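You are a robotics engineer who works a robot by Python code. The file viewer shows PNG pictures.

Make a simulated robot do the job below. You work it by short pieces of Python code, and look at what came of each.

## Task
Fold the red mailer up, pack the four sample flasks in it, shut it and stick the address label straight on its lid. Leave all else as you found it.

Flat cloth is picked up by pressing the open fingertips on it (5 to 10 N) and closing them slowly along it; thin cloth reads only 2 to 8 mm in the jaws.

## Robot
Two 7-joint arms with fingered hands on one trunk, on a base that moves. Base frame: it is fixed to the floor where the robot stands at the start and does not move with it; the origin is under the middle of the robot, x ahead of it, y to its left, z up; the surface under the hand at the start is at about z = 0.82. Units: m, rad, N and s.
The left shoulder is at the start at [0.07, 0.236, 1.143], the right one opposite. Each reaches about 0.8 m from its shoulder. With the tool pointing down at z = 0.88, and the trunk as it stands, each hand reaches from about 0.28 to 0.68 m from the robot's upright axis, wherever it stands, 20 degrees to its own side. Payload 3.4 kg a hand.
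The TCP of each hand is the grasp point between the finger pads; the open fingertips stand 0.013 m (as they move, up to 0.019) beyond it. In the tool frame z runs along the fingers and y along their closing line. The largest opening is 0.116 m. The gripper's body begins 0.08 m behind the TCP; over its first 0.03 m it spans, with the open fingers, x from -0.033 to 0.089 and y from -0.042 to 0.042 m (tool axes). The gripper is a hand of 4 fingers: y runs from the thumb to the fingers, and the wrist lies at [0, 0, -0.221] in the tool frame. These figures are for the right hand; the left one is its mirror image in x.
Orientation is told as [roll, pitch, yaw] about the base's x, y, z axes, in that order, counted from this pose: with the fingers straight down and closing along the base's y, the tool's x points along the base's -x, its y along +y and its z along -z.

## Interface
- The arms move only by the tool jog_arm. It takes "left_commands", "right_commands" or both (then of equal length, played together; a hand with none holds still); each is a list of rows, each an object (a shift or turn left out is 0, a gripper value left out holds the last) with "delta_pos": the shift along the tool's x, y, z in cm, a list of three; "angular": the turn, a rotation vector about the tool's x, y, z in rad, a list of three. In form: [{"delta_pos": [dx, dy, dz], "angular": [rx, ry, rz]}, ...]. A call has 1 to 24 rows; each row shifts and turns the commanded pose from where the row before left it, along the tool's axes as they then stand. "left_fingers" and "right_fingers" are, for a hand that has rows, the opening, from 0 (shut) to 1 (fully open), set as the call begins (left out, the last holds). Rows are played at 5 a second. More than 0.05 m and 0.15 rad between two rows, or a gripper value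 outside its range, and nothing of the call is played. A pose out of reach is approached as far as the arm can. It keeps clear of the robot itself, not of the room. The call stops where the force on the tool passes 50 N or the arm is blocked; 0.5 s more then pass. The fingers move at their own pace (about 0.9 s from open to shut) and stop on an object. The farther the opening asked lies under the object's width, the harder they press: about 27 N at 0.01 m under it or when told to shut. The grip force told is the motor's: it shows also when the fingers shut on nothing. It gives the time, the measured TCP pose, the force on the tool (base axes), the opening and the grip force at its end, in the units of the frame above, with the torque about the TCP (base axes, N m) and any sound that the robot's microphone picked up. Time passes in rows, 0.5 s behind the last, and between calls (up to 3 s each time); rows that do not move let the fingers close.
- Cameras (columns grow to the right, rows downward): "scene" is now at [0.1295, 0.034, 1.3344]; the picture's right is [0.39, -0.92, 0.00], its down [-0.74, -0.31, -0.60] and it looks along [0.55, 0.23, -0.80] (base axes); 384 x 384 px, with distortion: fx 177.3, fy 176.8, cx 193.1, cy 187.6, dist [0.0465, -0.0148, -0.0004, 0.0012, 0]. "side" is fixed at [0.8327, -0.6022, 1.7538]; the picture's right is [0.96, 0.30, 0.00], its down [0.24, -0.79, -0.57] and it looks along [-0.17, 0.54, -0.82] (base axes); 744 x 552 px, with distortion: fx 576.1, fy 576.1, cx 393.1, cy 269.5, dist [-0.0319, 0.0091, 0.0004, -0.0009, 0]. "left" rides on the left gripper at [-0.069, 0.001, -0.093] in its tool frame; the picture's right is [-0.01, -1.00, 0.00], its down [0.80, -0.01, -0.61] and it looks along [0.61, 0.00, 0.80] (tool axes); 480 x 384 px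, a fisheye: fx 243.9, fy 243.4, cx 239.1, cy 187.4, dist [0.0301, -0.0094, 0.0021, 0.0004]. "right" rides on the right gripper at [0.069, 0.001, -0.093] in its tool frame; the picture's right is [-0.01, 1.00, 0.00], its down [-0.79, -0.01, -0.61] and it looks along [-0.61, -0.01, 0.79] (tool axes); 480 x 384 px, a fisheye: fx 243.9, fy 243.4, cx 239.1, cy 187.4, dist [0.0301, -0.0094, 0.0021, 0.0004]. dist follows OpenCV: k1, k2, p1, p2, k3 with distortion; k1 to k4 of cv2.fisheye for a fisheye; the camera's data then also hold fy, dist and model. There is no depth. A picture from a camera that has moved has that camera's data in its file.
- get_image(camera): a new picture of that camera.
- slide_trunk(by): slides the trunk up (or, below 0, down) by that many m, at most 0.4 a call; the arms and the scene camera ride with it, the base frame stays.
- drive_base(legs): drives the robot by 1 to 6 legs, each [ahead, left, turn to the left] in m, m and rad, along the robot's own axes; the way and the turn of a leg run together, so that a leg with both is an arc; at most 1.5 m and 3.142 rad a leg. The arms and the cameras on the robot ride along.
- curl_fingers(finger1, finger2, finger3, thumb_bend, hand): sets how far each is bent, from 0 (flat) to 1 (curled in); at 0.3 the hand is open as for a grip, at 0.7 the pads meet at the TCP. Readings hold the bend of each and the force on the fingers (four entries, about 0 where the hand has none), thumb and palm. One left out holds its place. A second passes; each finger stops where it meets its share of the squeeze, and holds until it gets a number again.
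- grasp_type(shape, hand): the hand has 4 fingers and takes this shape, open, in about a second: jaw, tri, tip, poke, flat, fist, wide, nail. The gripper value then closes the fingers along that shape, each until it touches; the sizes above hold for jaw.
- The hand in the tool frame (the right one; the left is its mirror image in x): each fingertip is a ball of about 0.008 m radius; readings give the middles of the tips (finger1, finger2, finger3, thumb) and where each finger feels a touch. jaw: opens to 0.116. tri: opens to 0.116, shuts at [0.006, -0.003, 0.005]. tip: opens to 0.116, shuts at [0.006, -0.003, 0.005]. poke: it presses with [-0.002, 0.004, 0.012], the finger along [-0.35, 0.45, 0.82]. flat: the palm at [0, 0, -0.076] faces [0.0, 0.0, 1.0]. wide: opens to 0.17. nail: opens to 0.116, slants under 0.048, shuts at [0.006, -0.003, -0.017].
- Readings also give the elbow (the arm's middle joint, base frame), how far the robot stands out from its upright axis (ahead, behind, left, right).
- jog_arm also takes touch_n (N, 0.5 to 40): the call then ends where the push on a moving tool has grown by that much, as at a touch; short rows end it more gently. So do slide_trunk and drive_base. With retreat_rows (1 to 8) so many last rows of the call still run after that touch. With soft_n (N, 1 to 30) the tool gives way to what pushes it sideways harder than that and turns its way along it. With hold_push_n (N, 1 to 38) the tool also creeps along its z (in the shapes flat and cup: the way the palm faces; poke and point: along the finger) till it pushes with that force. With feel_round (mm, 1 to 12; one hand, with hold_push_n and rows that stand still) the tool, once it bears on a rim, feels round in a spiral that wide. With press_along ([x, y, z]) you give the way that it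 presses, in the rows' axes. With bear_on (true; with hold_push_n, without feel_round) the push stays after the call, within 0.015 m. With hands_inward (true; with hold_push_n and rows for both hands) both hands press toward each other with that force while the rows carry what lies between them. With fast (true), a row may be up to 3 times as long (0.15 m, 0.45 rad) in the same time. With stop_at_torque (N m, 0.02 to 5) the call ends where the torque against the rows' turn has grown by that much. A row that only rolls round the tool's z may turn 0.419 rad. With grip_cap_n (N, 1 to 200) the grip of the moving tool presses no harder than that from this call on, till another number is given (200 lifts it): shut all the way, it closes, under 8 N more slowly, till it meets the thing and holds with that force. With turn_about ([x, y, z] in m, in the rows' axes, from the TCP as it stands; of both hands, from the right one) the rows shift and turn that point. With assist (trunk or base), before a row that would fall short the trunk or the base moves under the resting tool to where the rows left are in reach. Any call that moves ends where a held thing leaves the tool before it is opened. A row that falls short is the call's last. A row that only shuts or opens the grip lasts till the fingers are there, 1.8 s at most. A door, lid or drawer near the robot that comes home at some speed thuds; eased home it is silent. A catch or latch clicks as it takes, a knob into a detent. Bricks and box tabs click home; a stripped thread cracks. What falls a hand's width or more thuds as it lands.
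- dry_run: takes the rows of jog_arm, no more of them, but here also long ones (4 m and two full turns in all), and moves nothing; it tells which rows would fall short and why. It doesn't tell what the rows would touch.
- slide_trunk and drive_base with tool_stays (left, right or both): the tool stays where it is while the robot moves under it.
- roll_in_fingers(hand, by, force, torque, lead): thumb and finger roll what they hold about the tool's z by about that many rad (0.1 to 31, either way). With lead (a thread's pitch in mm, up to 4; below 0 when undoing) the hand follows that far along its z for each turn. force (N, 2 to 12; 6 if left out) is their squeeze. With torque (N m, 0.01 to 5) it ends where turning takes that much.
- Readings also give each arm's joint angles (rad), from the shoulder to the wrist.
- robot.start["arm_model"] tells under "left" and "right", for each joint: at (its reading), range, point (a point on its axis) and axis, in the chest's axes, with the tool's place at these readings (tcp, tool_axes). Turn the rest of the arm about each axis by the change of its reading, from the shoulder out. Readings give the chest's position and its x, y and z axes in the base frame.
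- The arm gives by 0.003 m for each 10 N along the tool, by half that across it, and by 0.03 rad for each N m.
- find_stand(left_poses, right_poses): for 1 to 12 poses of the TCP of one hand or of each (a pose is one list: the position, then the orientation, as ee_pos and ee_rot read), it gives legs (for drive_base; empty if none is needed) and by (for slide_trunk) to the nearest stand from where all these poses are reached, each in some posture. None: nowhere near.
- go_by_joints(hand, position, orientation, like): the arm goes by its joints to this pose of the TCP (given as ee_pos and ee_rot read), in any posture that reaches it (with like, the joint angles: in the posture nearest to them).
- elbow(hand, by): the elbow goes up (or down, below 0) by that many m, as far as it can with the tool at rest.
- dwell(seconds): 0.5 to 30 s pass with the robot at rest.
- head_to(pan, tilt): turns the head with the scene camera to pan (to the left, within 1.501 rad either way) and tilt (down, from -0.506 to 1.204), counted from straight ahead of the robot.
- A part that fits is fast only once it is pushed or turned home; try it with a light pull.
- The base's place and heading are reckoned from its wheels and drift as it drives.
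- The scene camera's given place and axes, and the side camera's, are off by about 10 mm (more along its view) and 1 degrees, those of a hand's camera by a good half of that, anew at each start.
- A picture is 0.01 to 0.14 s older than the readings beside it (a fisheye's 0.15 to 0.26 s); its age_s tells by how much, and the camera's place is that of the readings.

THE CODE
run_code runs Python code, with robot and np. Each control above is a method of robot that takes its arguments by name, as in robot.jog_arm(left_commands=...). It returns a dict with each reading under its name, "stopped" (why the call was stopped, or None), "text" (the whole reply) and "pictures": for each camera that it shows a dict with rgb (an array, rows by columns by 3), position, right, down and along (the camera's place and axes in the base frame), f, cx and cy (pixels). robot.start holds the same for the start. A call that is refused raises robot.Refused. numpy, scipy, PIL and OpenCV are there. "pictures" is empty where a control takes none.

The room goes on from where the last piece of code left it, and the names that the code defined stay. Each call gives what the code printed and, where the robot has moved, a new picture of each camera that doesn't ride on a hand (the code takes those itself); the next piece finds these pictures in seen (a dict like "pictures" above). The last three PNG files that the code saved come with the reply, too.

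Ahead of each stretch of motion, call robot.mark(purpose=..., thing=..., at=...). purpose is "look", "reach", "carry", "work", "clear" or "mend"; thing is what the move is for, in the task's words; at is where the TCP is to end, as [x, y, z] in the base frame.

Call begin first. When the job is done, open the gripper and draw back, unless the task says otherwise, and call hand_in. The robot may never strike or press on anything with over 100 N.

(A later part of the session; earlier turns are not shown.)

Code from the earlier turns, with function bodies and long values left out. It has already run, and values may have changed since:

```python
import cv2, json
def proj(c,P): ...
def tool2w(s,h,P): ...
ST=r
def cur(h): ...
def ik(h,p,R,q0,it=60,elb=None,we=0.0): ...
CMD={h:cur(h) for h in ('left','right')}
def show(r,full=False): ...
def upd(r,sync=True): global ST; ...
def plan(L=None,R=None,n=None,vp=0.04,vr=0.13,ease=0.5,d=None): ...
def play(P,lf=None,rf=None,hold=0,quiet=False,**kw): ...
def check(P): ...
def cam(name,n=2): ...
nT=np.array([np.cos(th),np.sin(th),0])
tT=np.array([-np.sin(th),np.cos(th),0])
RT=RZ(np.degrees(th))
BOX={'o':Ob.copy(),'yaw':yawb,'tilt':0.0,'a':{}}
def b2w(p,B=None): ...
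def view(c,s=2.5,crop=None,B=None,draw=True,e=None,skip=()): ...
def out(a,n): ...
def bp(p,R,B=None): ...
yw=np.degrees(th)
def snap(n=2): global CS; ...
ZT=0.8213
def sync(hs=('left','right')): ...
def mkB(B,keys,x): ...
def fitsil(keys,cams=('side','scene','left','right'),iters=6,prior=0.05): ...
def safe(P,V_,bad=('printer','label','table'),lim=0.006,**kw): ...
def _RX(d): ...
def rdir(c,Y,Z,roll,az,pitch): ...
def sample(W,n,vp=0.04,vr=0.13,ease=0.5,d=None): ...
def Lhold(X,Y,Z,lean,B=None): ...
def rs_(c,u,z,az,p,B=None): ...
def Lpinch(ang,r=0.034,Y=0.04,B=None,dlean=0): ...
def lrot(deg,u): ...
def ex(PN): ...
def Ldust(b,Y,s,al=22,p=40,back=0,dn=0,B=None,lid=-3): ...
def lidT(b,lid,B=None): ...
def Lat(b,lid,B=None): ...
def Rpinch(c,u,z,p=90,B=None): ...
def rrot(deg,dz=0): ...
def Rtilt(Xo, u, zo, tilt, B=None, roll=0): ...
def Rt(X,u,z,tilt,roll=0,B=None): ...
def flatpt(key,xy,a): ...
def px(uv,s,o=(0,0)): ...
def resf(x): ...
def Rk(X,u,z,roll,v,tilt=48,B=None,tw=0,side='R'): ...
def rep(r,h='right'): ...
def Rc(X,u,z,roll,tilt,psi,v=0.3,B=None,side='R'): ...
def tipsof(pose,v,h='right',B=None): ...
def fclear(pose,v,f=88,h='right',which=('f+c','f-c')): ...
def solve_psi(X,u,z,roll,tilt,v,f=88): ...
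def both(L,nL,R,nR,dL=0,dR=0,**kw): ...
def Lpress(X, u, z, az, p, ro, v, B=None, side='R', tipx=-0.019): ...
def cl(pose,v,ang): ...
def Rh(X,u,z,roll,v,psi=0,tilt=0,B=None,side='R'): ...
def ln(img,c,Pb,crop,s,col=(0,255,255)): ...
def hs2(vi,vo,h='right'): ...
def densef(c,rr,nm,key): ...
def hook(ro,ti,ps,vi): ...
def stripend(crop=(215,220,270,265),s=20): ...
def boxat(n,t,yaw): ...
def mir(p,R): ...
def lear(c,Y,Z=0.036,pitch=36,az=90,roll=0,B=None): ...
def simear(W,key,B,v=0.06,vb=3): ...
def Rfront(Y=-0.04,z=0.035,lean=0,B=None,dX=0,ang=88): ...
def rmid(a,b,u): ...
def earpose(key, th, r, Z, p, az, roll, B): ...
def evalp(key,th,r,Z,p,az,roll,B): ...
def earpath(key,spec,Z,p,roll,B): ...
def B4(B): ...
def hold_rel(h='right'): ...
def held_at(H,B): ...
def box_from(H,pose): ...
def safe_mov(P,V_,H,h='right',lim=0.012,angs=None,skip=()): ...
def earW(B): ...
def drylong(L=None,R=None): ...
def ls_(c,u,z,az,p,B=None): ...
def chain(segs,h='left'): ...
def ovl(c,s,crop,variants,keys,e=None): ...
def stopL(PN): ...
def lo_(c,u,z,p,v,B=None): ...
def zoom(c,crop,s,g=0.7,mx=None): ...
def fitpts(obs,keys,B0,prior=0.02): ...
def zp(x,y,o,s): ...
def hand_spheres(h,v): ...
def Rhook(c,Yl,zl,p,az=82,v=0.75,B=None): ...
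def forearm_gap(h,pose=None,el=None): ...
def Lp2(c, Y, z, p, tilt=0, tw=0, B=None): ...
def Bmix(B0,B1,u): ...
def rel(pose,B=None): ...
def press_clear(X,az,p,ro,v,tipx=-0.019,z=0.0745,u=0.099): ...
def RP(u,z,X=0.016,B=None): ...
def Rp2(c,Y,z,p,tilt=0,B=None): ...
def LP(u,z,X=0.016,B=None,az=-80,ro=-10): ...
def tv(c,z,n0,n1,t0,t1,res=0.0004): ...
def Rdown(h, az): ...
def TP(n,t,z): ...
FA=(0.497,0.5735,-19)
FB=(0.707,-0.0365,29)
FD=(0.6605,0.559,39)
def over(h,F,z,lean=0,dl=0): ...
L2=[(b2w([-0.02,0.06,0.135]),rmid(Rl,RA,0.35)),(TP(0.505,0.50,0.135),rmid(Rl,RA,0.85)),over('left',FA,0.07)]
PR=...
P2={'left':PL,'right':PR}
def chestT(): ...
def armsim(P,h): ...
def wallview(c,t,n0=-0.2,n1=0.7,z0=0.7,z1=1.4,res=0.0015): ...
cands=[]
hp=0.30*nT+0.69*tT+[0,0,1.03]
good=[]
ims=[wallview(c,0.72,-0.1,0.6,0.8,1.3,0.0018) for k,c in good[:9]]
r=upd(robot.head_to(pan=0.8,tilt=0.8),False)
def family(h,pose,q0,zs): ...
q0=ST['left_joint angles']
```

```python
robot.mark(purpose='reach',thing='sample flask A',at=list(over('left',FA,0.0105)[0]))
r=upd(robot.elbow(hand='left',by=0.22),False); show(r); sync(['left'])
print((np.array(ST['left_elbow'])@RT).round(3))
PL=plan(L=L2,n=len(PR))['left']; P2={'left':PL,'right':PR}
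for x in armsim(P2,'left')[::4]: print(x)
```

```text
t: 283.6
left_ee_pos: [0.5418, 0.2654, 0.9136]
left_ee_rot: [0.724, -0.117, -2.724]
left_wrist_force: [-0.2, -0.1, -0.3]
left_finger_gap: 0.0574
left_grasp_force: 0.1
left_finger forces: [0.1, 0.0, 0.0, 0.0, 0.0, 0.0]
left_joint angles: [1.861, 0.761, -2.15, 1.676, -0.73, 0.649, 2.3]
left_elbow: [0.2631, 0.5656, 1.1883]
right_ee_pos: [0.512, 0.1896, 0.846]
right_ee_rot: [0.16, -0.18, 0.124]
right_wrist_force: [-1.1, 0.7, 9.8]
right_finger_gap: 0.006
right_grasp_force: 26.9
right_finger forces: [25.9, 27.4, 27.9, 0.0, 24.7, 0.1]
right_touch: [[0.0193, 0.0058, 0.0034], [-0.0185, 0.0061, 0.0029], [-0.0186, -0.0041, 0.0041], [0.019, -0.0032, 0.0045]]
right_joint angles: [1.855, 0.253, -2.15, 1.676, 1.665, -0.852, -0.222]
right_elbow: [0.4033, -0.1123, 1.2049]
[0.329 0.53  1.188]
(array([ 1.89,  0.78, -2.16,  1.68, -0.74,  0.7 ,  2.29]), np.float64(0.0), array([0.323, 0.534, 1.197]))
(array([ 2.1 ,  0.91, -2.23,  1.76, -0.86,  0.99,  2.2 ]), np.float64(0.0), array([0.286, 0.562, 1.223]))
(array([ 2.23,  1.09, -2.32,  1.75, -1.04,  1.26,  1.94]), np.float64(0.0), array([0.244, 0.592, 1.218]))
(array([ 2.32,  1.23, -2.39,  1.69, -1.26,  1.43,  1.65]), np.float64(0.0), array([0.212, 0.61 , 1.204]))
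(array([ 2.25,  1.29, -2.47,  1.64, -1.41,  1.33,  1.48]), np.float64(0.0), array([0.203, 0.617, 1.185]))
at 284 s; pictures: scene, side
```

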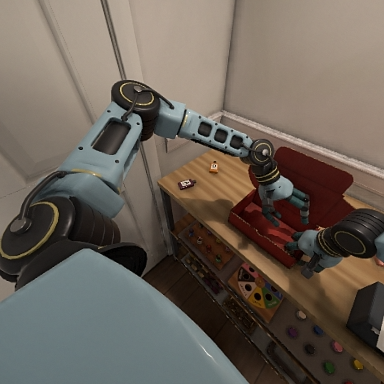

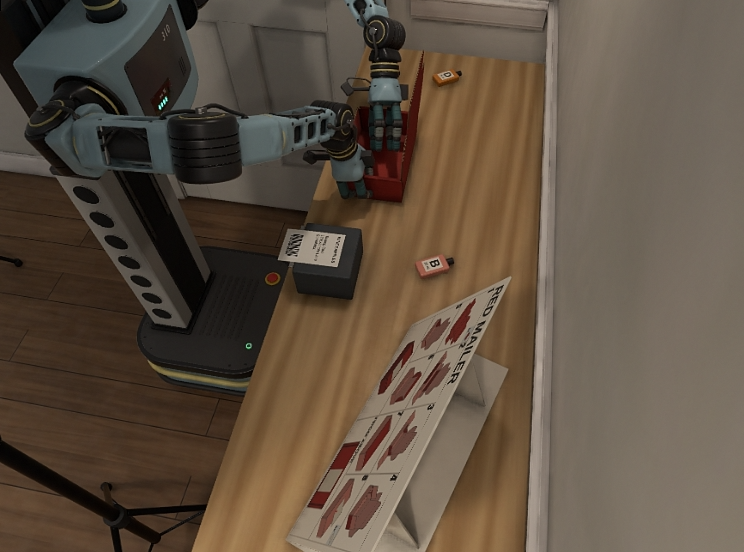

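```python
robot.mark(purpose='reach',thing='sample flasks A and B',at=list(over('left',FA,0.0105)[0]))
r=play(P2,rf=0.45); sync()
print('elbow',(np.array(ST['left_elbow'])@RT).round(3))
snap(3)
def fl_ovl(c,F,s=0.0002,half=0.06,z=0.0188):
    im=tv(c,ZT+z,F[0]-half,F[0]+half,F[1]-half,F[1]+half,s)
    d=np.array([np.cos(np.radians(F[2])),np.sin(np.radians(F[2]))]); e=np.array([-d[1],d[0]])
    Q=np.array([a*0.029*d+b*0.016*e for a,b in((1,1),(1,-1),(-1,-1),(-1,1))]); px=np.c_[(half-Q[:,1])/s,(half-Q[:,0])/s]
    cv2.polylines(im,[px.astype(np.int32)],True,(0,255,255),1); return im
out(np.hstack([fl_ovl(CS['left'],FA),fl_ovl(CS['right'],FB)]),'a.png')
out(np.hstack([zoom(CS['left'],(0,0,480,384),1.5),zoom(CS['right'],(0,0,480,384),1.5)]),'b.png')
```

```text
t: 288.2
left_ee_pos: [0.4255, 0.63, 0.8973]
left_ee_rot: [0.001, -0.002, 2.926]
left_wrist_force: [-0.4, -1.0, -0.2]
left_finger_gap: 0.0576
left_grasp_force: 0.1
left_finger forces: [0.1, 0.0, 0.0, 0.1, 0.0, 0.0]
left_joint angles: [2.03, 1.361, -2.171, 1.651, -1.491, 1.414, 1.487]
left_elbow: [0.1196, 0.6411, 1.165]
right_ee_pos: [0.6984, 0.0444, 0.8988]
right_ee_rot: [-0.003, -0.123, 0.626]
right_wrist_force: [-0.3, 0.1, -0.5]
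right_finger_gap: 0.052
right_grasp_force: 0.1
right_finger forces: [0.1, 0.0, 0.1, 0.0, 0.0, 0.0]
right_joint angles: [1.676, 0.281, -1.946, 0.789, 1.892, -1.276, -1.613]
right_elbow: [0.4046, -0.1132, 1.1634]
left joints allow a turn about the tool's z of: [4.363, -1.396]
right joints allow a turn about the tool's z of: [4.712, -1.396]
left off plan mm [1.2 0.8 1. ] deg 0.3
right off plan mm [0.1 1.2 1.7] deg 0.2
elbow [0.196 0.622 1.165]
at 288 s; pictures: scene, side, a.png, b.png
```

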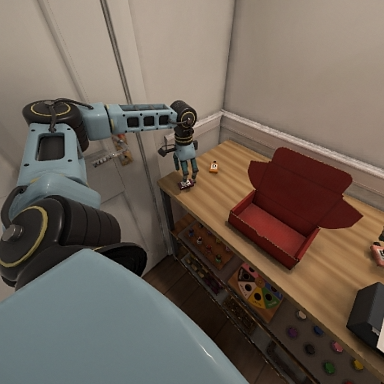

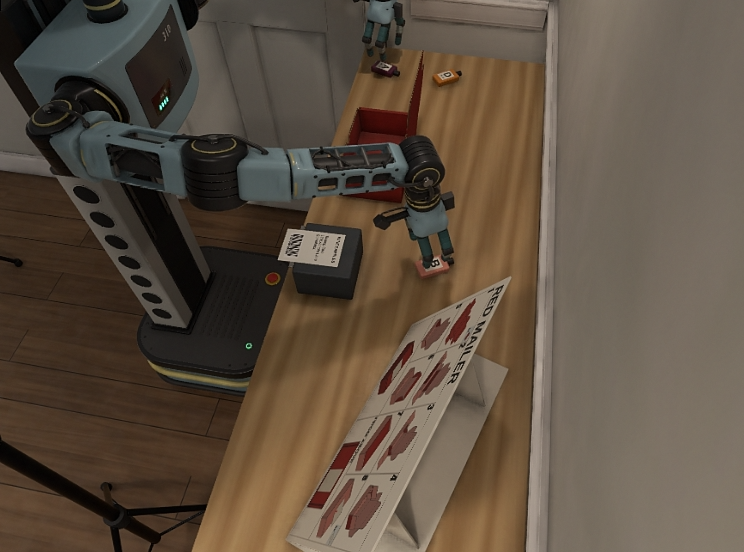

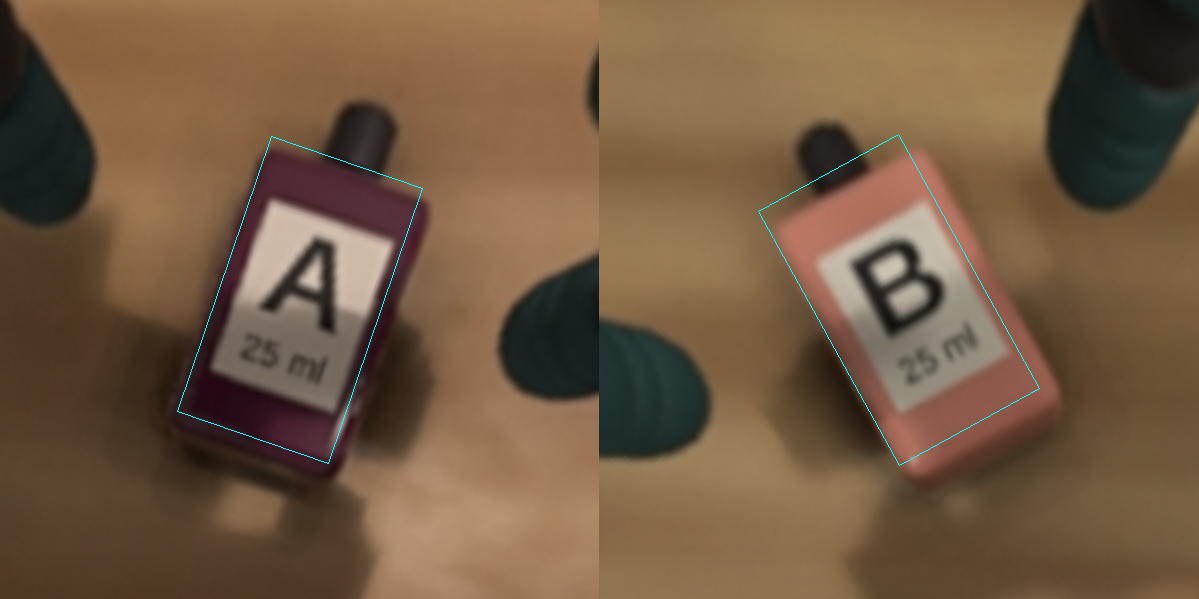

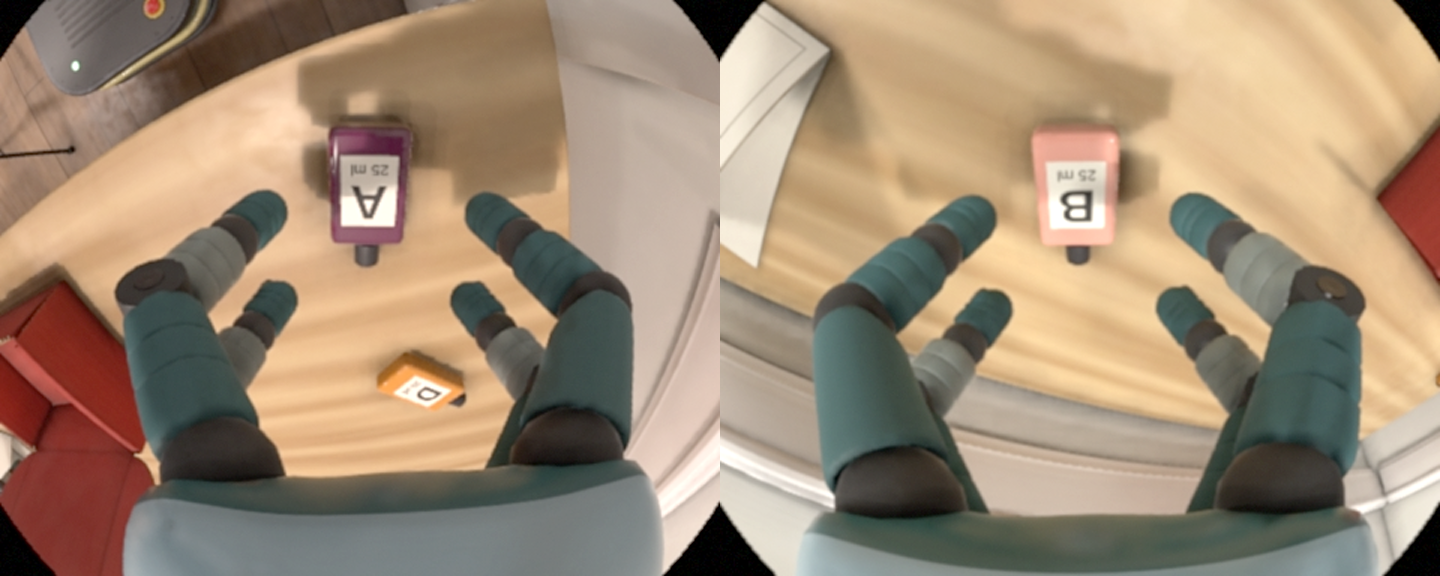

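```python
FA=(0.495,0.573,-19); FB=(0.7048,-0.0398,28.5)
gA=over('left',FA,0.0100); gB=over('right',FB,0.0095,7,-0.001)
P=plan(L=[gA],R=[gB],n=5)
r=play(P,quiet=True); print(r['stopped'])
def tipz(h): return ((tool2w(ST,h,np.array(ST[h+'_fingertips']))[:,2]-ZT)*1000).round(1)
print(tipz('left'),tipz('right'),ST['left_wrist_force'],ST['right_wrist_force'],(np.array(ST['left_elbow'])@RT).round(3))
if not r['stopped'] and tipz('left').max()<14.5 and tipz('right').min()<13:
    Z=[{'delta_pos':[0,0,0]}]
    r=upd(robot.jog_arm(left_commands=Z,right_commands=Z,left_fingers=0.0,right_fingers=0.0,grip_cap_n=12),False); show(r)
    print(tipz('left'),tipz('right'))
snap(1); out(np.hstack([zoom(CS['left'],(0,0,480,384),1.5),zoom(CS['right'],(0,0,480,384),1.5)]),'b.png')
```

```text
None
[10.  10.  10.  10.1] [ 9.  13.6 14.   8. ] [0.0, 0.0, 0.2] [0.4, -0.6, -0.2] [0.207 0.62  1.153]
t: 291.7
left_ee_pos: [0.4245, 0.6299, 0.8362]
left_ee_rot: [0.001, -0.002, 2.926]
left_wrist_force: [-0.2, -0.2, -0.2]
left_mean force: [0.1, 0.0, 0.12]
left_finger_gap: 0.0321
left_grasp_force: 12.2
left_finger forces: [11.4, 10.6, 9.6, 0.0, 12.3, 0.0]
left_touch: [[-0.0191, 0.0209, 0.0046], [0.0187, 0.0199, 0.003], [0.0181, -0.0183, 0.0045], [-0.0184, -0.0176, 0.0036]]
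left_joint angles: [1.876, 1.333, -2.176, 1.623, -1.513, 1.258, 1.492]
left_elbow: [0.1303, 0.6407, 1.1526]
right_ee_pos: [0.7038, 0.0442, 0.8365]
right_ee_rot: [0.001, -0.123, 0.62]
right_wrist_force: [0.6, -0.7, 0.6]
right_mean force: [0.04, -0.02, 0.98]
right_finger_gap: 0.0346
right_grasp_force: 11.7
right_finger forces: [10.9, 11.2, 11.1, 0.0, 10.7, 0.0]
right_touch: [[0.0186, 0.0198, 0.0035], [-0.0184, 0.0188, 0.0039], [-0.0192, -0.0194, 0.0039], [0.0195, -0.0193, 0.004]]
right_joint angles: [1.564, 0.204, -2.007, 0.639, 1.941, -1.183, -1.684]
right_elbow: [0.4103, -0.0942, 1.1281]
left joints allow a turn about the tool's z of: [4.363, -1.396]
right joints allow a turn about the tool's z of: [4.712, -1.222]
[ 9.9 10.  10.4 11.2] [ 8.9 13.4 13.5  9.2]
at 292 s; pictures: scene, side, b.png
```

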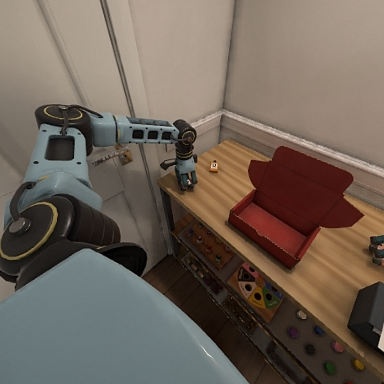

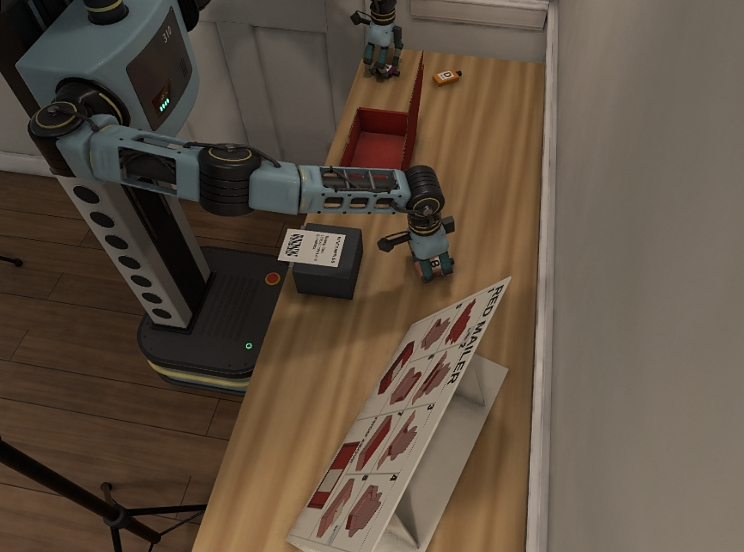

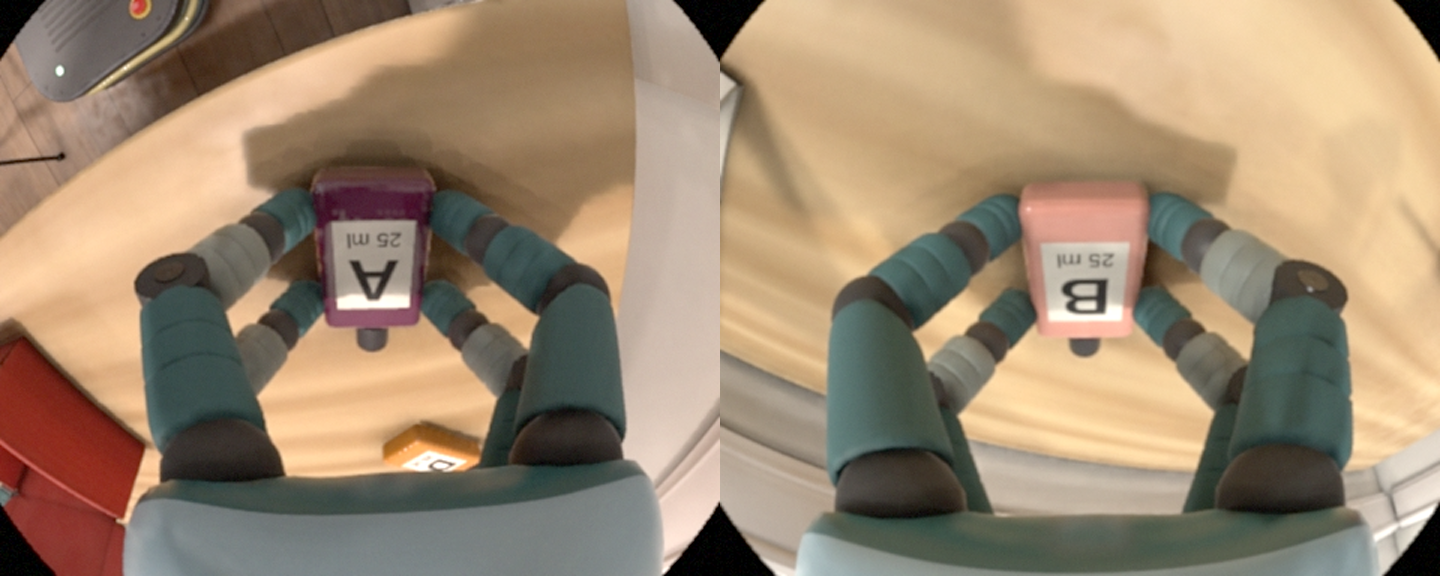

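```python
snap(3); B0_=mkB(BOX,[],[])
fitsil(['x','y','yaw','b','lid','f'],cams=('side','scene'))
out(np.hstack([view(CS['scene'],5,(215,135,375,280)),view(CS['side'],5,(320,45,440,190))]),'a.png')
hA=CMD['left'][0][2]-ZT; hB=CMD['right'][0][2]-ZT
def inbox(h,X,Y,dz,lean=0,dl=0,z0=0.0105):
    c=b2w([X,Y,0])@RT; az=np.degrees((BOX['yaw']-yw)) if False else BOX['yaw']-yw
    p,R=over(h,(c[0],c[1],az),z0,lean,dl); return p+[0,0,dz],R
print(yw,BOX['yaw'])
pA=inbox('left',-0.004,0.034,0.003,z0=0.0100)
L=[(CMD['left'][0]+[0,0,0.035],CMD['left'][1]),(TP(0.51,0.50,0.115),rmid(CMD['left'][1],pA[1],0.3)),(TP(0.535,0.36,0.125),rmid(CMD['left'][1],pA[1],0.9)),(pA[0]+[0,0,0.095]+0.004*tT,pA[1]),(pA[0]+[0,0,0.05],pA[1]),pA]
pB=inbox('right',-0.004,-0.034,0.003,7,-0.001,z0=0.0095)
pr,Rr=CMD['right']
R_=[(pr-Rr[:,2]*0.03-0.004*nT,Rr),(TP(0.66,-0.02,0.10),rmid(Rr,pB[1],0.3)),(TP(0.57,0.03,0.125),pB[1])]
P=both(L,18,R_,12,dR=3)
safe(P,{'left':0.3,'right':0.3},show=0.012); check(P)
for x in armsim(P,'left')[::4]: print(x)
```

```text
box n,t [0.5508 0.233 ] dz 0.0005 yaw rel 0.6 tilt 0.0 roll 0.0 {'f': 88.0, 'efL': 90.0, 'efR': 90.0, 'b': 87.4, 'lid': -0.3, 'ebR': 90.0, 'tuck': 0.0, 'oR': 90.0, 'sR': 90.0, 'iR': 180.0, 'dL': 0.0, 'oL': 90.0, 'ebL': 90.0, 'sL': 90.0, 'iL': 180.0}
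{'side': 124, 'scene': 183} rms 1.29
6.920070952800804 7.547741458310692
{'r table:f+cmid': (0.0075, 2), 'r table:f+ctip': (0.0005, 0), 'r table:f-cmid': (0.0075, 2), 'r table:f-ctip': (0.0005, 0), 'r table:f+otip': (0.0051, 0), 'r table:f-otip': (0.0051, 0), 'hands': (0.1184, 14, 'wrist', 'wrist'), 'r dR:f+omid': (0.0099, 11), 'l efL:f-cmid': (0.0069, 17), 'l ebL:f-omid': (0.0069, 17), 'l oL:f-cmid': (0.0099, 17), 'l oL:f-omid': (0.0099, 17), 'l sL:f-cprox': (0.0091, 17), 'l sL:f-cmid': (0.0041, 16), 'l sL:f-oprox': (0.0091, 17), 'l sL:f-omid': (0.0041, 16), 'l iL:f-cprox': (0.0088, 17), 'l iL:f-cmid': (0.0041, 17), 'l iL:f-oprox': (0.0088, 17), 'l iL:f-omid': (0.0041, 17), 'l table:f+ctip': (0.005, 17), 'l table:f-ctip': (0.005, 17), 'l table:f+otip': (0.005, 17), 'l table:f-otip': (0.005, 17), 'l base:f+cmid': (0.0095, 17), 'l base:f+ctip': (0.0025, 17), 'l base:f-cmid': (0.0095, 17), 'l base:f-ctip': (0.0025, 17), 'l base:f+omid': (0.0095, 17), 'l base:f+otip': (0.0025, 17), 'l base:f-omid': (0.0095, 17), 'l base:f-otip': (0.0025, 17), 'l efL:f-cprox': (0.0119, 17)}
18 rows: every row is in reach
(array([ 1.9 ,  1.35, -2.16,  1.64, -1.51,  1.3 ,  1.5 ]), np.float64(0.0), array([0.205, 0.621, 1.154]))
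(array([ 2.03,  1.29, -2.08,  1.73, -1.46,  1.48,  1.71]), np.float64(0.0), array([0.215, 0.616, 1.172]))
(array([ 2.01,  1.01, -2.03,  1.77, -1.37,  1.44,  2.18]), np.float64(0.0), array([0.278, 0.577, 1.2  ]))
(array([ 1.93,  0.63, -1.98,  1.65, -1.3 ,  1.37,  2.51]), np.float64(0.0), array([0.346, 0.499, 1.213]))
(array([ 1.78,  0.57, -2.05,  1.62, -1.4 ,  1.21,  2.55]), np.float64(0.0), array([0.362, 0.486, 1.179]))
at 292 s; pictures: scene, side, a.png
```

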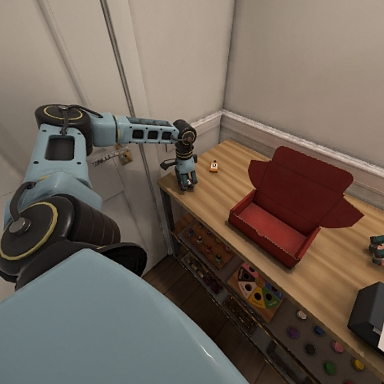

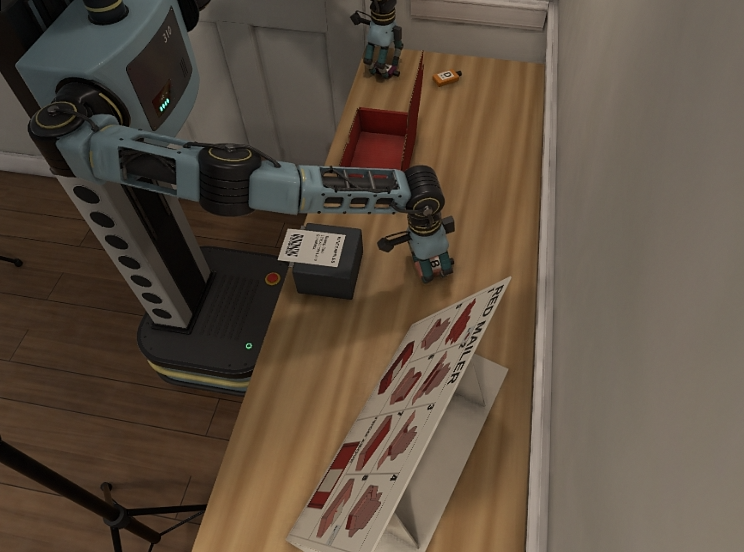

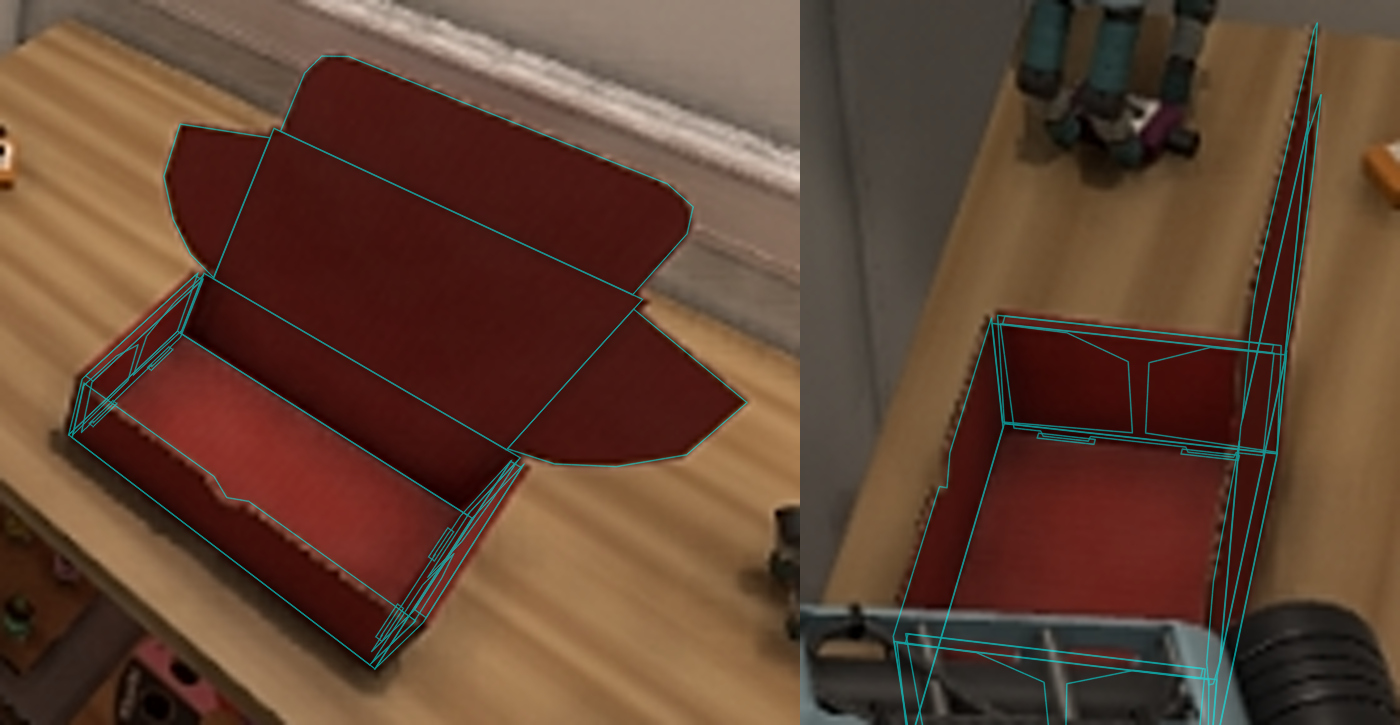

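```python
pA=inbox('left',-0.004,0.0325,0.003,z0=0.0100)
L=[(CMD['left'][0]+[0,0,0.035],CMD['left'][1]),(TP(0.51,0.50,0.115),rmid(CMD['left'][1],pA[1],0.3)),(TP(0.535,0.36,0.125),rmid(CMD['left'][1],pA[1],0.9)),(pA[0]+[0,0,0.098]+0.003*tT,pA[1]),(pA[0]+[0,0,0.055],pA[1]),pA]
R_=[(pr-Rr[:,2]*0.03-0.004*nT,Rr),(TP(0.655,-0.04,0.11),rmid(Rr,pB[1],0.4)),(TP(0.55,0.02,0.135),pB[1])]
P=both(L,19,R_,13,dR=4)
safe(P,{'left':0.3,'right':0.3},show=0.004,skip=('base',))
robot.mark(purpose='carry',thing='sample flask A',at=list(pA[0]))
r=play(P); print(tipz('left')); rep(r,'left')
snap(1); out(np.hstack([zoom(CS['left'],(0,0,480,384),1.5),zoom(CS['right'],(0,0,480,384),1.5)]),'b.png')
```

```text
{'r table:f+ctip': (0.0005, 0), 'r table:f-ctip': (0.0005, 0), 'hands': (0.1342, 18, 'wrist', 'f+omid')}
t: 296.7
left_ee_pos: [0.51, 0.3289, 0.8403]
left_ee_rot: [-0.006, 0.001, -3.016]
left_wrist_force: [0.1, 0.1, -0.4]
left_finger_gap: 0.0311
left_grasp_force: 12.4
left_finger forces: [11.2, 11.2, 10.5, 0.0, 11.7, 0.0]
left_touch: [[-0.0193, 0.0212, 0.0047], [0.0181, 0.0197, 0.0042], [0.0194, -0.0179, 0.0031], [-0.0177, -0.0173, 0.0054]]
left_joint angles: [1.726, 0.574, -2.021, 1.613, -1.452, 1.203, 2.56]
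left_elbow: [0.3019, 0.5291, 1.1701]
right_ee_pos: [0.544, 0.0842, 0.9546]
right_ee_rot: [0.005, -0.128, 0.131]
right_wrist_force: [-0.2, 0.1, -0.2]
right_finger_gap: 0.0346
right_grasp_force: 11.8
right_finger forces: [10.3, 11.1, 11.1, 0.0, 10.4, 0.0]
right_touch: [[0.0192, 0.0184, 0.0037], [-0.0186, 0.0189, 0.0044], [-0.0194, -0.0191, 0.0045], [0.0183, -0.019, 0.0039]]
right_joint angles: [2.061, 0.511, -2.063, 1.724, 1.85, -1.225, -0.492]
right_elbow: [0.3731, -0.1798, 1.2477]
left joints allow a turn about the tool's z of: [5.411, -0.524]
right joints allow a turn about the tool's z of: [3.665, -2.443]
left off plan mm [-0.4 -0.5  1. ] deg 0.5
right off plan mm [ 0.4 -1.9 -1.7] deg 0.4
[13.7 14.  14.8 14.8]
left tips [[-23.9, 6.2, 13.2], [14.7, 7.7, 13.5], [14.7, 56.0, 14.3], [-23.6, 54.2, 14.3]] F [ 0.1  0.1 -0.4] [0.58, 0.58, 0.59, 0.6]
at 297 s; pictures: scene, side, b.png
```

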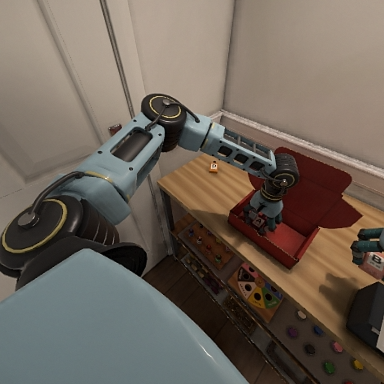

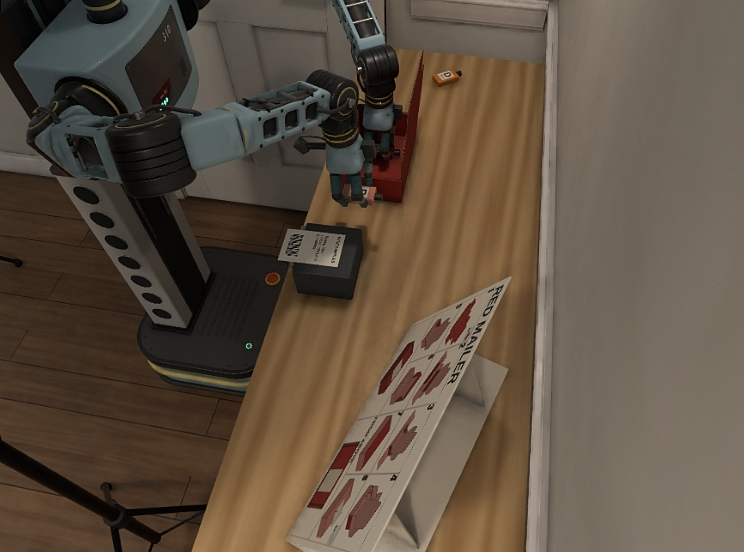

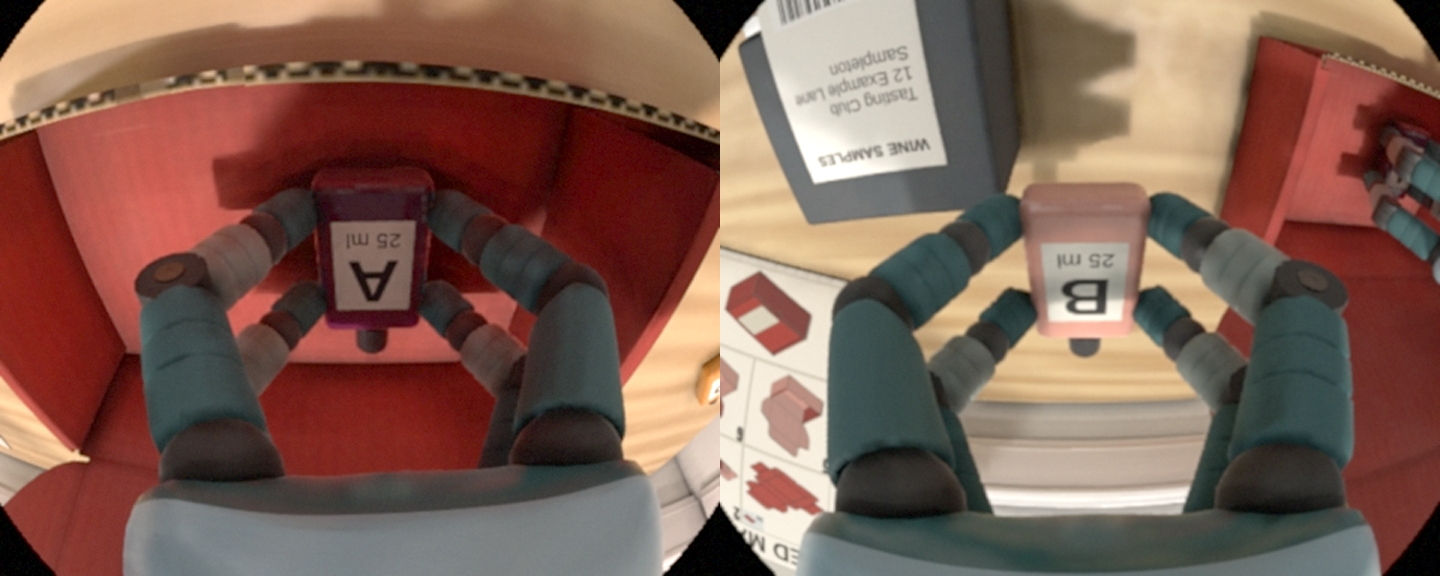

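```python
out(np.hstack([fl_ovl(cam('side',3),FD),fl_ovl(cam('scene',3),FD)]),'a.png')
pl,Rl_=CMD['left']; hD=over('left',FD,0.07,7,-0.001)
PL=chain([([(pl-[0,0,0.0013],Rl_)],dict(n=2)),([(pl+[0,0,0.06],Rl_),(pl+[0,0,0.10]+0.01*tT,Rl_),(TP(0.545,0.40,0.13),rmid(Rl_,hD[1],0.25)),(TP(0.585,0.51,0.11),rmid(Rl_,hD[1],0.75)),hD],dict(n=15))],'left')['left']
pB=inbox('right',-0.004,-0.0335,0.003,7,-0.001,z0=0.0095); zB=pB[1][:,2]
PR=plan(R=[(pB[0]-zB*0.112-0.04*tT,pB[1]),(pB[0]-zB*0.095-0.002*tT,pB[1]),(pB[0]-zB*0.055,pB[1]),pB],n=13)['right']
PR=[CMD['right']]*8+PR; n=max(len(PL),len(PR)); P={'left':PL+[PL[-1]]*(n-len(PL)),'right':PR+[PR[-1]]*(n-len(PR))}
safe(P,{'left':0.38,'right':0.3},show=0.012,skip=('base',)); check(P)
for x in armsim(P,'left')[::4]: print(x)
```

```text
{'l table:f+cmid': (0.0109, 1), 'l table:f+ctip': (0.0037, 1), 'l table:f-cmid': (0.0109, 1), 'l table:f-ctip': (0.0037, 1), 'l table:f+omid': (0.0109, 1), 'l table:f+otip': (0.0037, 1), 'l table:f-omid': (0.0109, 1), 'l table:f-otip': (0.0037, 1), 'l efL:f-cmid': (0.0067, 0), 'l ebL:f-omid': (0.0067, 0), 'l oL:f-cmid': (0.0097, 0), 'l oL:f-omid': (0.0097, 0), 'l sL:f-cprox': (0.0093, 0), 'l sL:f-cmid': (0.0041, 2), 'l sL:f-oprox': (0.0093, 0), 'l sL:f-omid': (0.0041, 2), 'l iL:f-cprox': (0.009, 0), 'l iL:f-cmid': (0.0039, 0), 'l iL:f-oprox': (0.009, 0), 'l iL:f-omid': (0.0039, 0), 'hands': (0.1282, 4, 'wrist', 'wrist'), 'r sR:f-cmid': (0.0051, 19), 'r iR:f-cmid': (0.0046, 20), 'r efR:f-cmid': (0.0074, 20), 'r oR:f-cmid': (0.0104, 20), 'r oR:f-omid': (0.0104, 20), 'r sR:f-cprox': (0.0099, 20), 'r sR:f-omid': (0.0048, 19), 'r iR:f-cprox': (0.0093, 20), 'r iR:f-omid': (0.0046, 20), 'r table:f+cmid': (0.0105, 20), 'r table:f+ctip': (0.0035, 20), 'r table:f-cmid': (0.0105, 20), 'r table:f-ctip': (0.0035, 20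), 'r table:f+otip': (0.0081, 20), 'r table:f-otip': (0.0081, 20), 'r ebR:f-omid': (0.0075, 20), 'r sR:f-oprox': (0.0093, 20), 'r iR:f-oprox': (0.0093, 20)}
21 rows: every row is in reach
(array([ 1.72,  0.58, -2.02,  1.6 , -1.45,  1.2 ,  2.55]), np.float64(0.0), array([0.363, 0.484, 1.167]))
(array([ 1.83,  0.61, -1.96,  1.64, -1.37,  1.32,  2.54]), np.float64(0.0), array([0.354, 0.492, 1.195]))
(array([ 1.96,  0.9 , -1.98,  1.73, -1.37,  1.43,  2.47]), np.float64(0.0), array([0.3  , 0.554, 1.206]))
(array([ 1.94,  1.04, -2.05,  1.48, -1.45,  1.39,  2.45]), np.float64(0.0), array([0.275, 0.579, 1.189]))
(array([ 1.74,  0.78, -2.03,  0.91, -1.35,  1.29,  2.34]), np.float64(0.0), array([0.332, 0.53 , 1.166]))
(array([ 1.74,  0.78, -2.03,  0.91, -1.35,  1.29,  2.34]), np.float64(0.0), array([0.332, 0.53 , 1.166]))
at 297 s; pictures: scene, side, a.png
```

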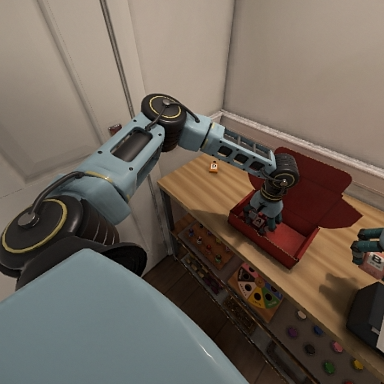

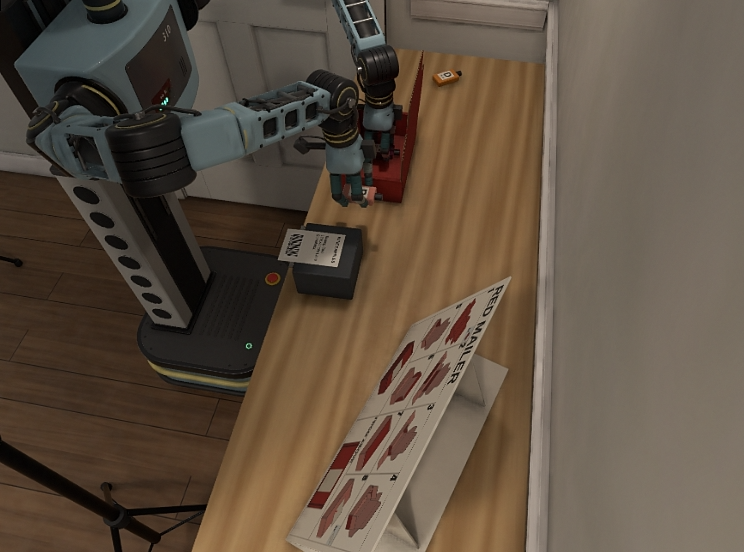

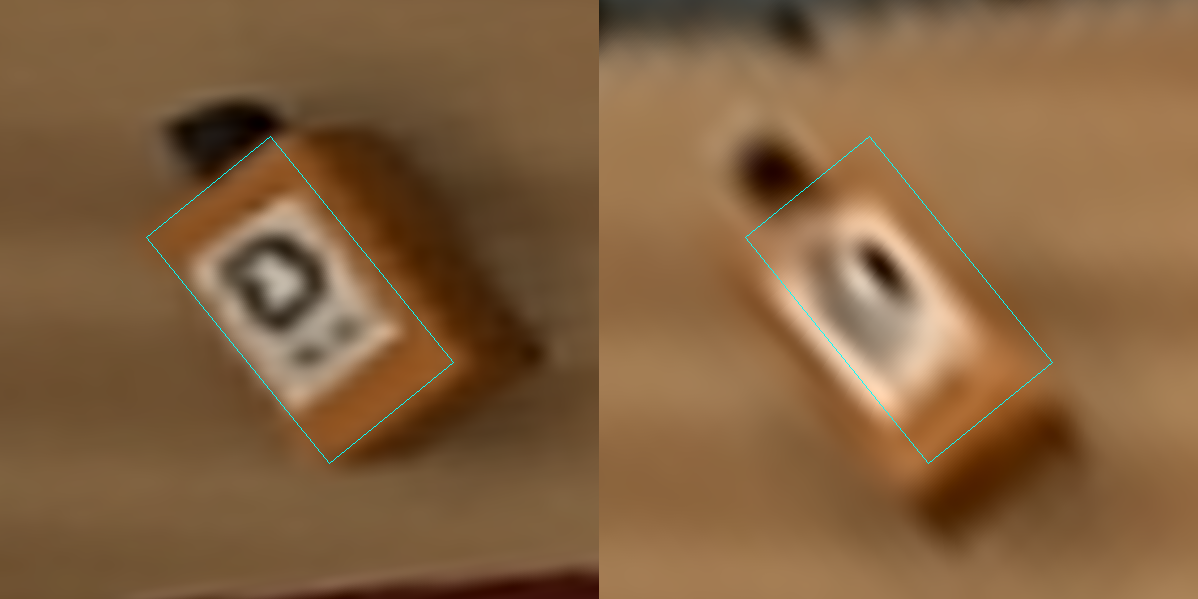

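```python
robot.mark(purpose='carry',thing='sample flask B',at=list(pB[0]))
r=play(P,lf=0.38); sync(); print(tipz('right')); rep(r,'right')
snap(2); out(np.hstack([zoom(CS['left'],(0,0,480,384),1.5),zoom(CS['right'],(0,0,480,384),1.5)]),'b.png'); out(fl_ovl(CS['left'],FD),'a.png')
```

```text
t: 302.6
left_ee_pos: [0.5828, 0.6292, 0.8986]
left_ee_rot: [-0.004, 0.12, -2.346]
left_wrist_force: [0.6, 0.1, -0.1]
left_finger_gap: 0.0439
left_grasp_force: 0.0
left_finger forces: [0.0, 0.0, 0.0, 0.0, 0.1, 0.1]
left_joint angles: [1.759, 0.784, -2.046, 0.934, -1.349, 1.297, 2.354]
left_elbow: [0.2639, 0.5681, 1.1699]
right_ee_pos: [0.518, 0.2645, 0.8395]
right_ee_rot: [0.003, -0.128, 0.131]
right_wrist_force: [-0.5, 0.0, 0.6]
right_finger_gap: 0.0346
right_grasp_force: 11.7
right_finger forces: [10.4, 11.1, 11.1, 0.0, 10.5, 0.0]
right_touch: [[0.0189, 0.0187, 0.0042], [-0.0185, 0.0193, 0.0042], [-0.0185, -0.0188, 0.0038], [0.0194, -0.0191, 0.004]]
right_joint angles: [1.752, -0.126, -2.094, 1.206, 1.831, -1.094, -0.325]
right_elbow: [0.3893, -0.0063, 1.1759]
left joints allow a turn about the tool's z of: [5.236, -0.698]
right joints allow a turn about the tool's z of: [3.491, -2.618]
left off plan mm [0.6 1.1 1.5] deg 0.4
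right off plan mm [ 0.4  0.7 -0.6] deg 0.4
[11.8 16.5 16.6 12.1]
right tips [[-23.7, -8.3, 11.3], [13.6, -8.2, 16.0], [14.4, -57.2, 16.1], [-22.9, -56.4, 11.6]] F [-0.5  0.1  0.6] [0.59, 0.59, 0.59, 0.58]
at 303 s; pictures: scene, side, b.png, a.png
```

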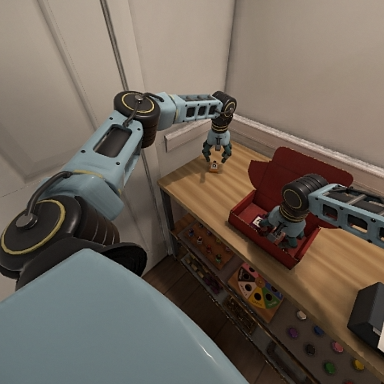

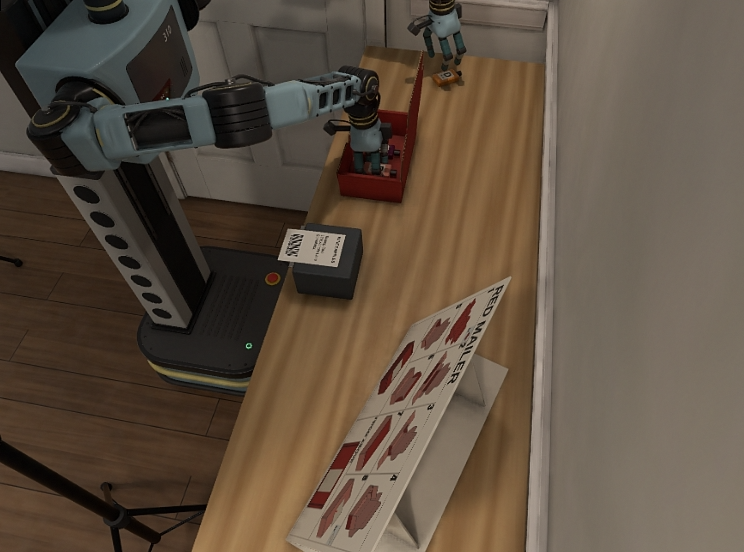

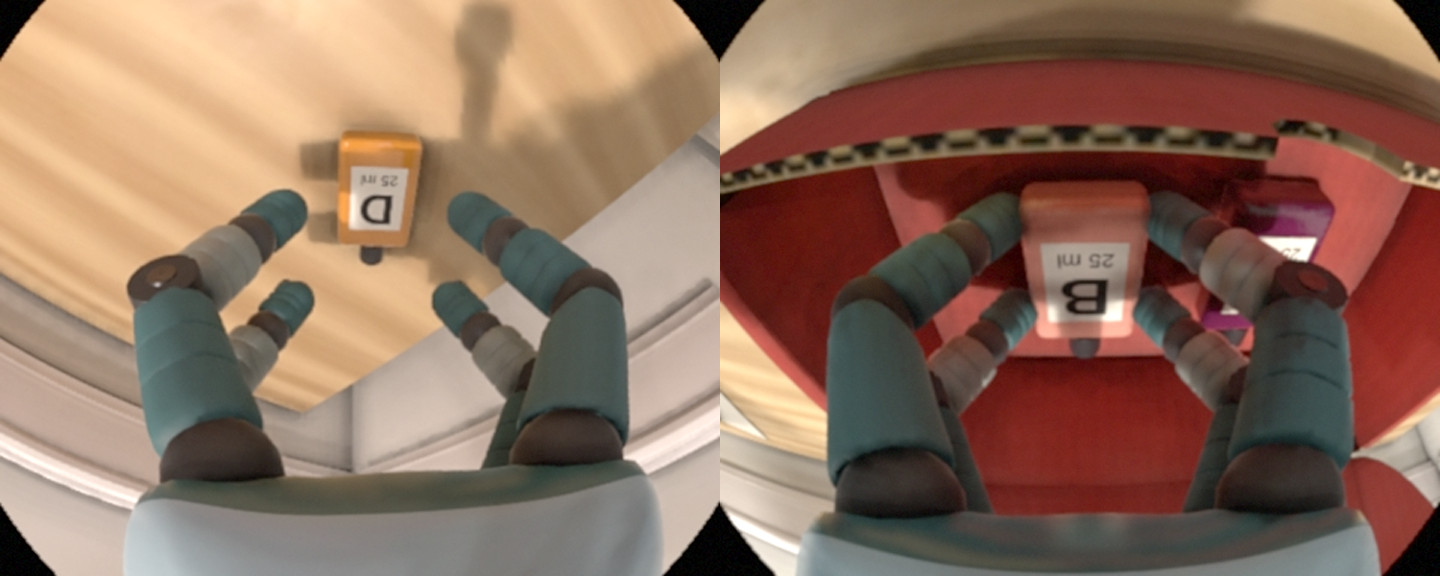

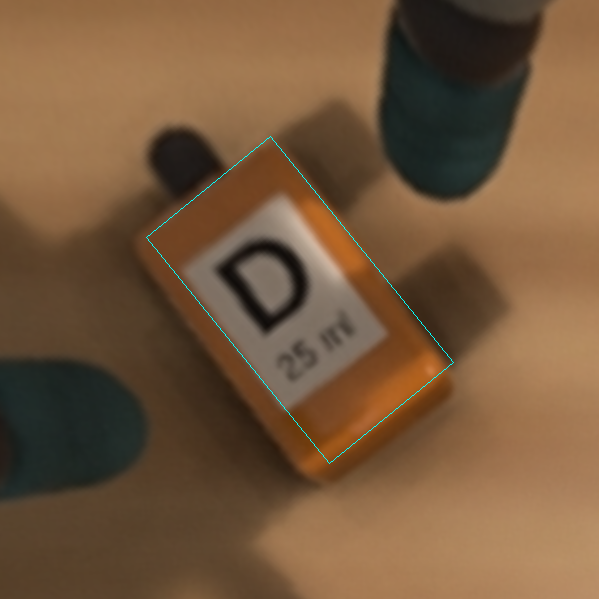

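```python
FD=(0.6597,0.5612,37)
gD=over('left',FD,0.0098,7,-0.001)
pr,Rr=CMD['right']; zB=Rr[:,2]
Rrest=(TP(0.44,0.0,0.17),Rdown('right',25))
PR=chain([([(pr,Rr)],dict(n=2)),([(pr-zB*0.055,Rr),(pr-zB*0.105-0.005*tT,Rr),(TP(0.48,0.09,0.165),rmid(Rr,Rrest[1],0.5)),Rrest],dict(n=12))],'right')['right']
PL=plan(L=[gD],n=6)['left']
n1=7
Pa={'left':PL+[PL[-1]]*(n1-len(PL)),'right':PR[:n1]}
safe({'left':PL+[PL[-1]]*(len(PR)-len(PL)),'right':PR},{'left':0.48,'right':0.37},show=0.004,skip=('base',))
robot.mark(purpose='reach',thing='sample flask D',at=list(gD[0]))
Pa={'left':[CMD['left']]*(len(PR)-len(PL)-3)+PL+[PL[-1]]*3,'right':PR}
r=play(Pa,lf=0.48,rf=0.37,quiet=True); print(r['stopped'],tipz('left'),ST['left_wrist_force'])
if not r['stopped'] and tipz('left').min()<12:
    r=upd(robot.jog_arm(left_commands=Z,left_fingers=0.0,grip_cap_n=12),False); show(r); print(tipz('left'))
sync(['right'])
snap(2); out(np.hstack([zoom(CS['left'],(0,0,480,384),1.5),zoom(CS['right'],(0,0,480,384),1.5)]),'b.png')
out(np.hstack([tv(CS[k],ZT+0.021,0.48,0.62,0.13,0.34,0.0003) for k in('side','scene')]),'a.png')
```

```text
{'r table:f+ctip': (0.0035, 0), 'r table:f-ctip': (0.0035, 0), 'r iR:f-cmid': (0.003, 0), 'r iR:f-omid': (0.003, 0), 'hands': (0.2284, 3, 'cam', 'f+omid'), 'r sR:f-cmid': (0.0033, 2), 'l table:f+ctip': (0.0008, 5), 'l table:f-ctip': (0.0008, 5)}
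None [ 6.2 11.8 12.6  7.5] [-0.3, 0.1, 1.0]
t: 307.9
left_ee_pos: [0.5862, 0.6341, 0.836]
left_ee_rot: [-0.003, 0.119, -2.378]
left_wrist_force: [1.4, -0.4, 0.7]
left_mean force: [0.21, -0.2, 0.76]
left_finger_gap: 0.0321
left_grasp_force: 12.3
left_finger forces: [11.2, 9.7, 9.2, 0.0, 10.8, 0.0]
left_touch: [[-0.0191, 0.0211, 0.0048], [0.0181, 0.0203, 0.005], [0.0188, -0.0183, 0.0036], [-0.0183, -0.0174, 0.0035]]
left_joint angles: [1.602, 0.724, -2.028, 0.799, -1.321, 1.187, 2.258]
left_elbow: [0.2768, 0.5573, 1.1352]
right_ee_pos: [0.4378, 0.0526, 0.9897]
right_ee_rot: [0.003, 0.0, 0.559]
right_wrist_force: [-0.2, 0.4, -0.1]
right_mean force: [-0.08, 0.06, 0.09]
right_finger_gap: 0.0433
right_grasp_force: 0.1
right_finger forces: [0.1, 0.0, 0.1, 0.0, 0.0, 0.1]
right_joint angles: [2.161, 0.73, -1.962, 2.079, 1.96, -1.388, -0.778]
right_elbow: [0.3413, -0.2363, 1.2571]
left joints allow a turn about the tool's z of: [5.236, -0.698]
[ 7.8 12.7 12.9  8. ]
at 308 s; pictures: scene, side, b.png, a.png
```

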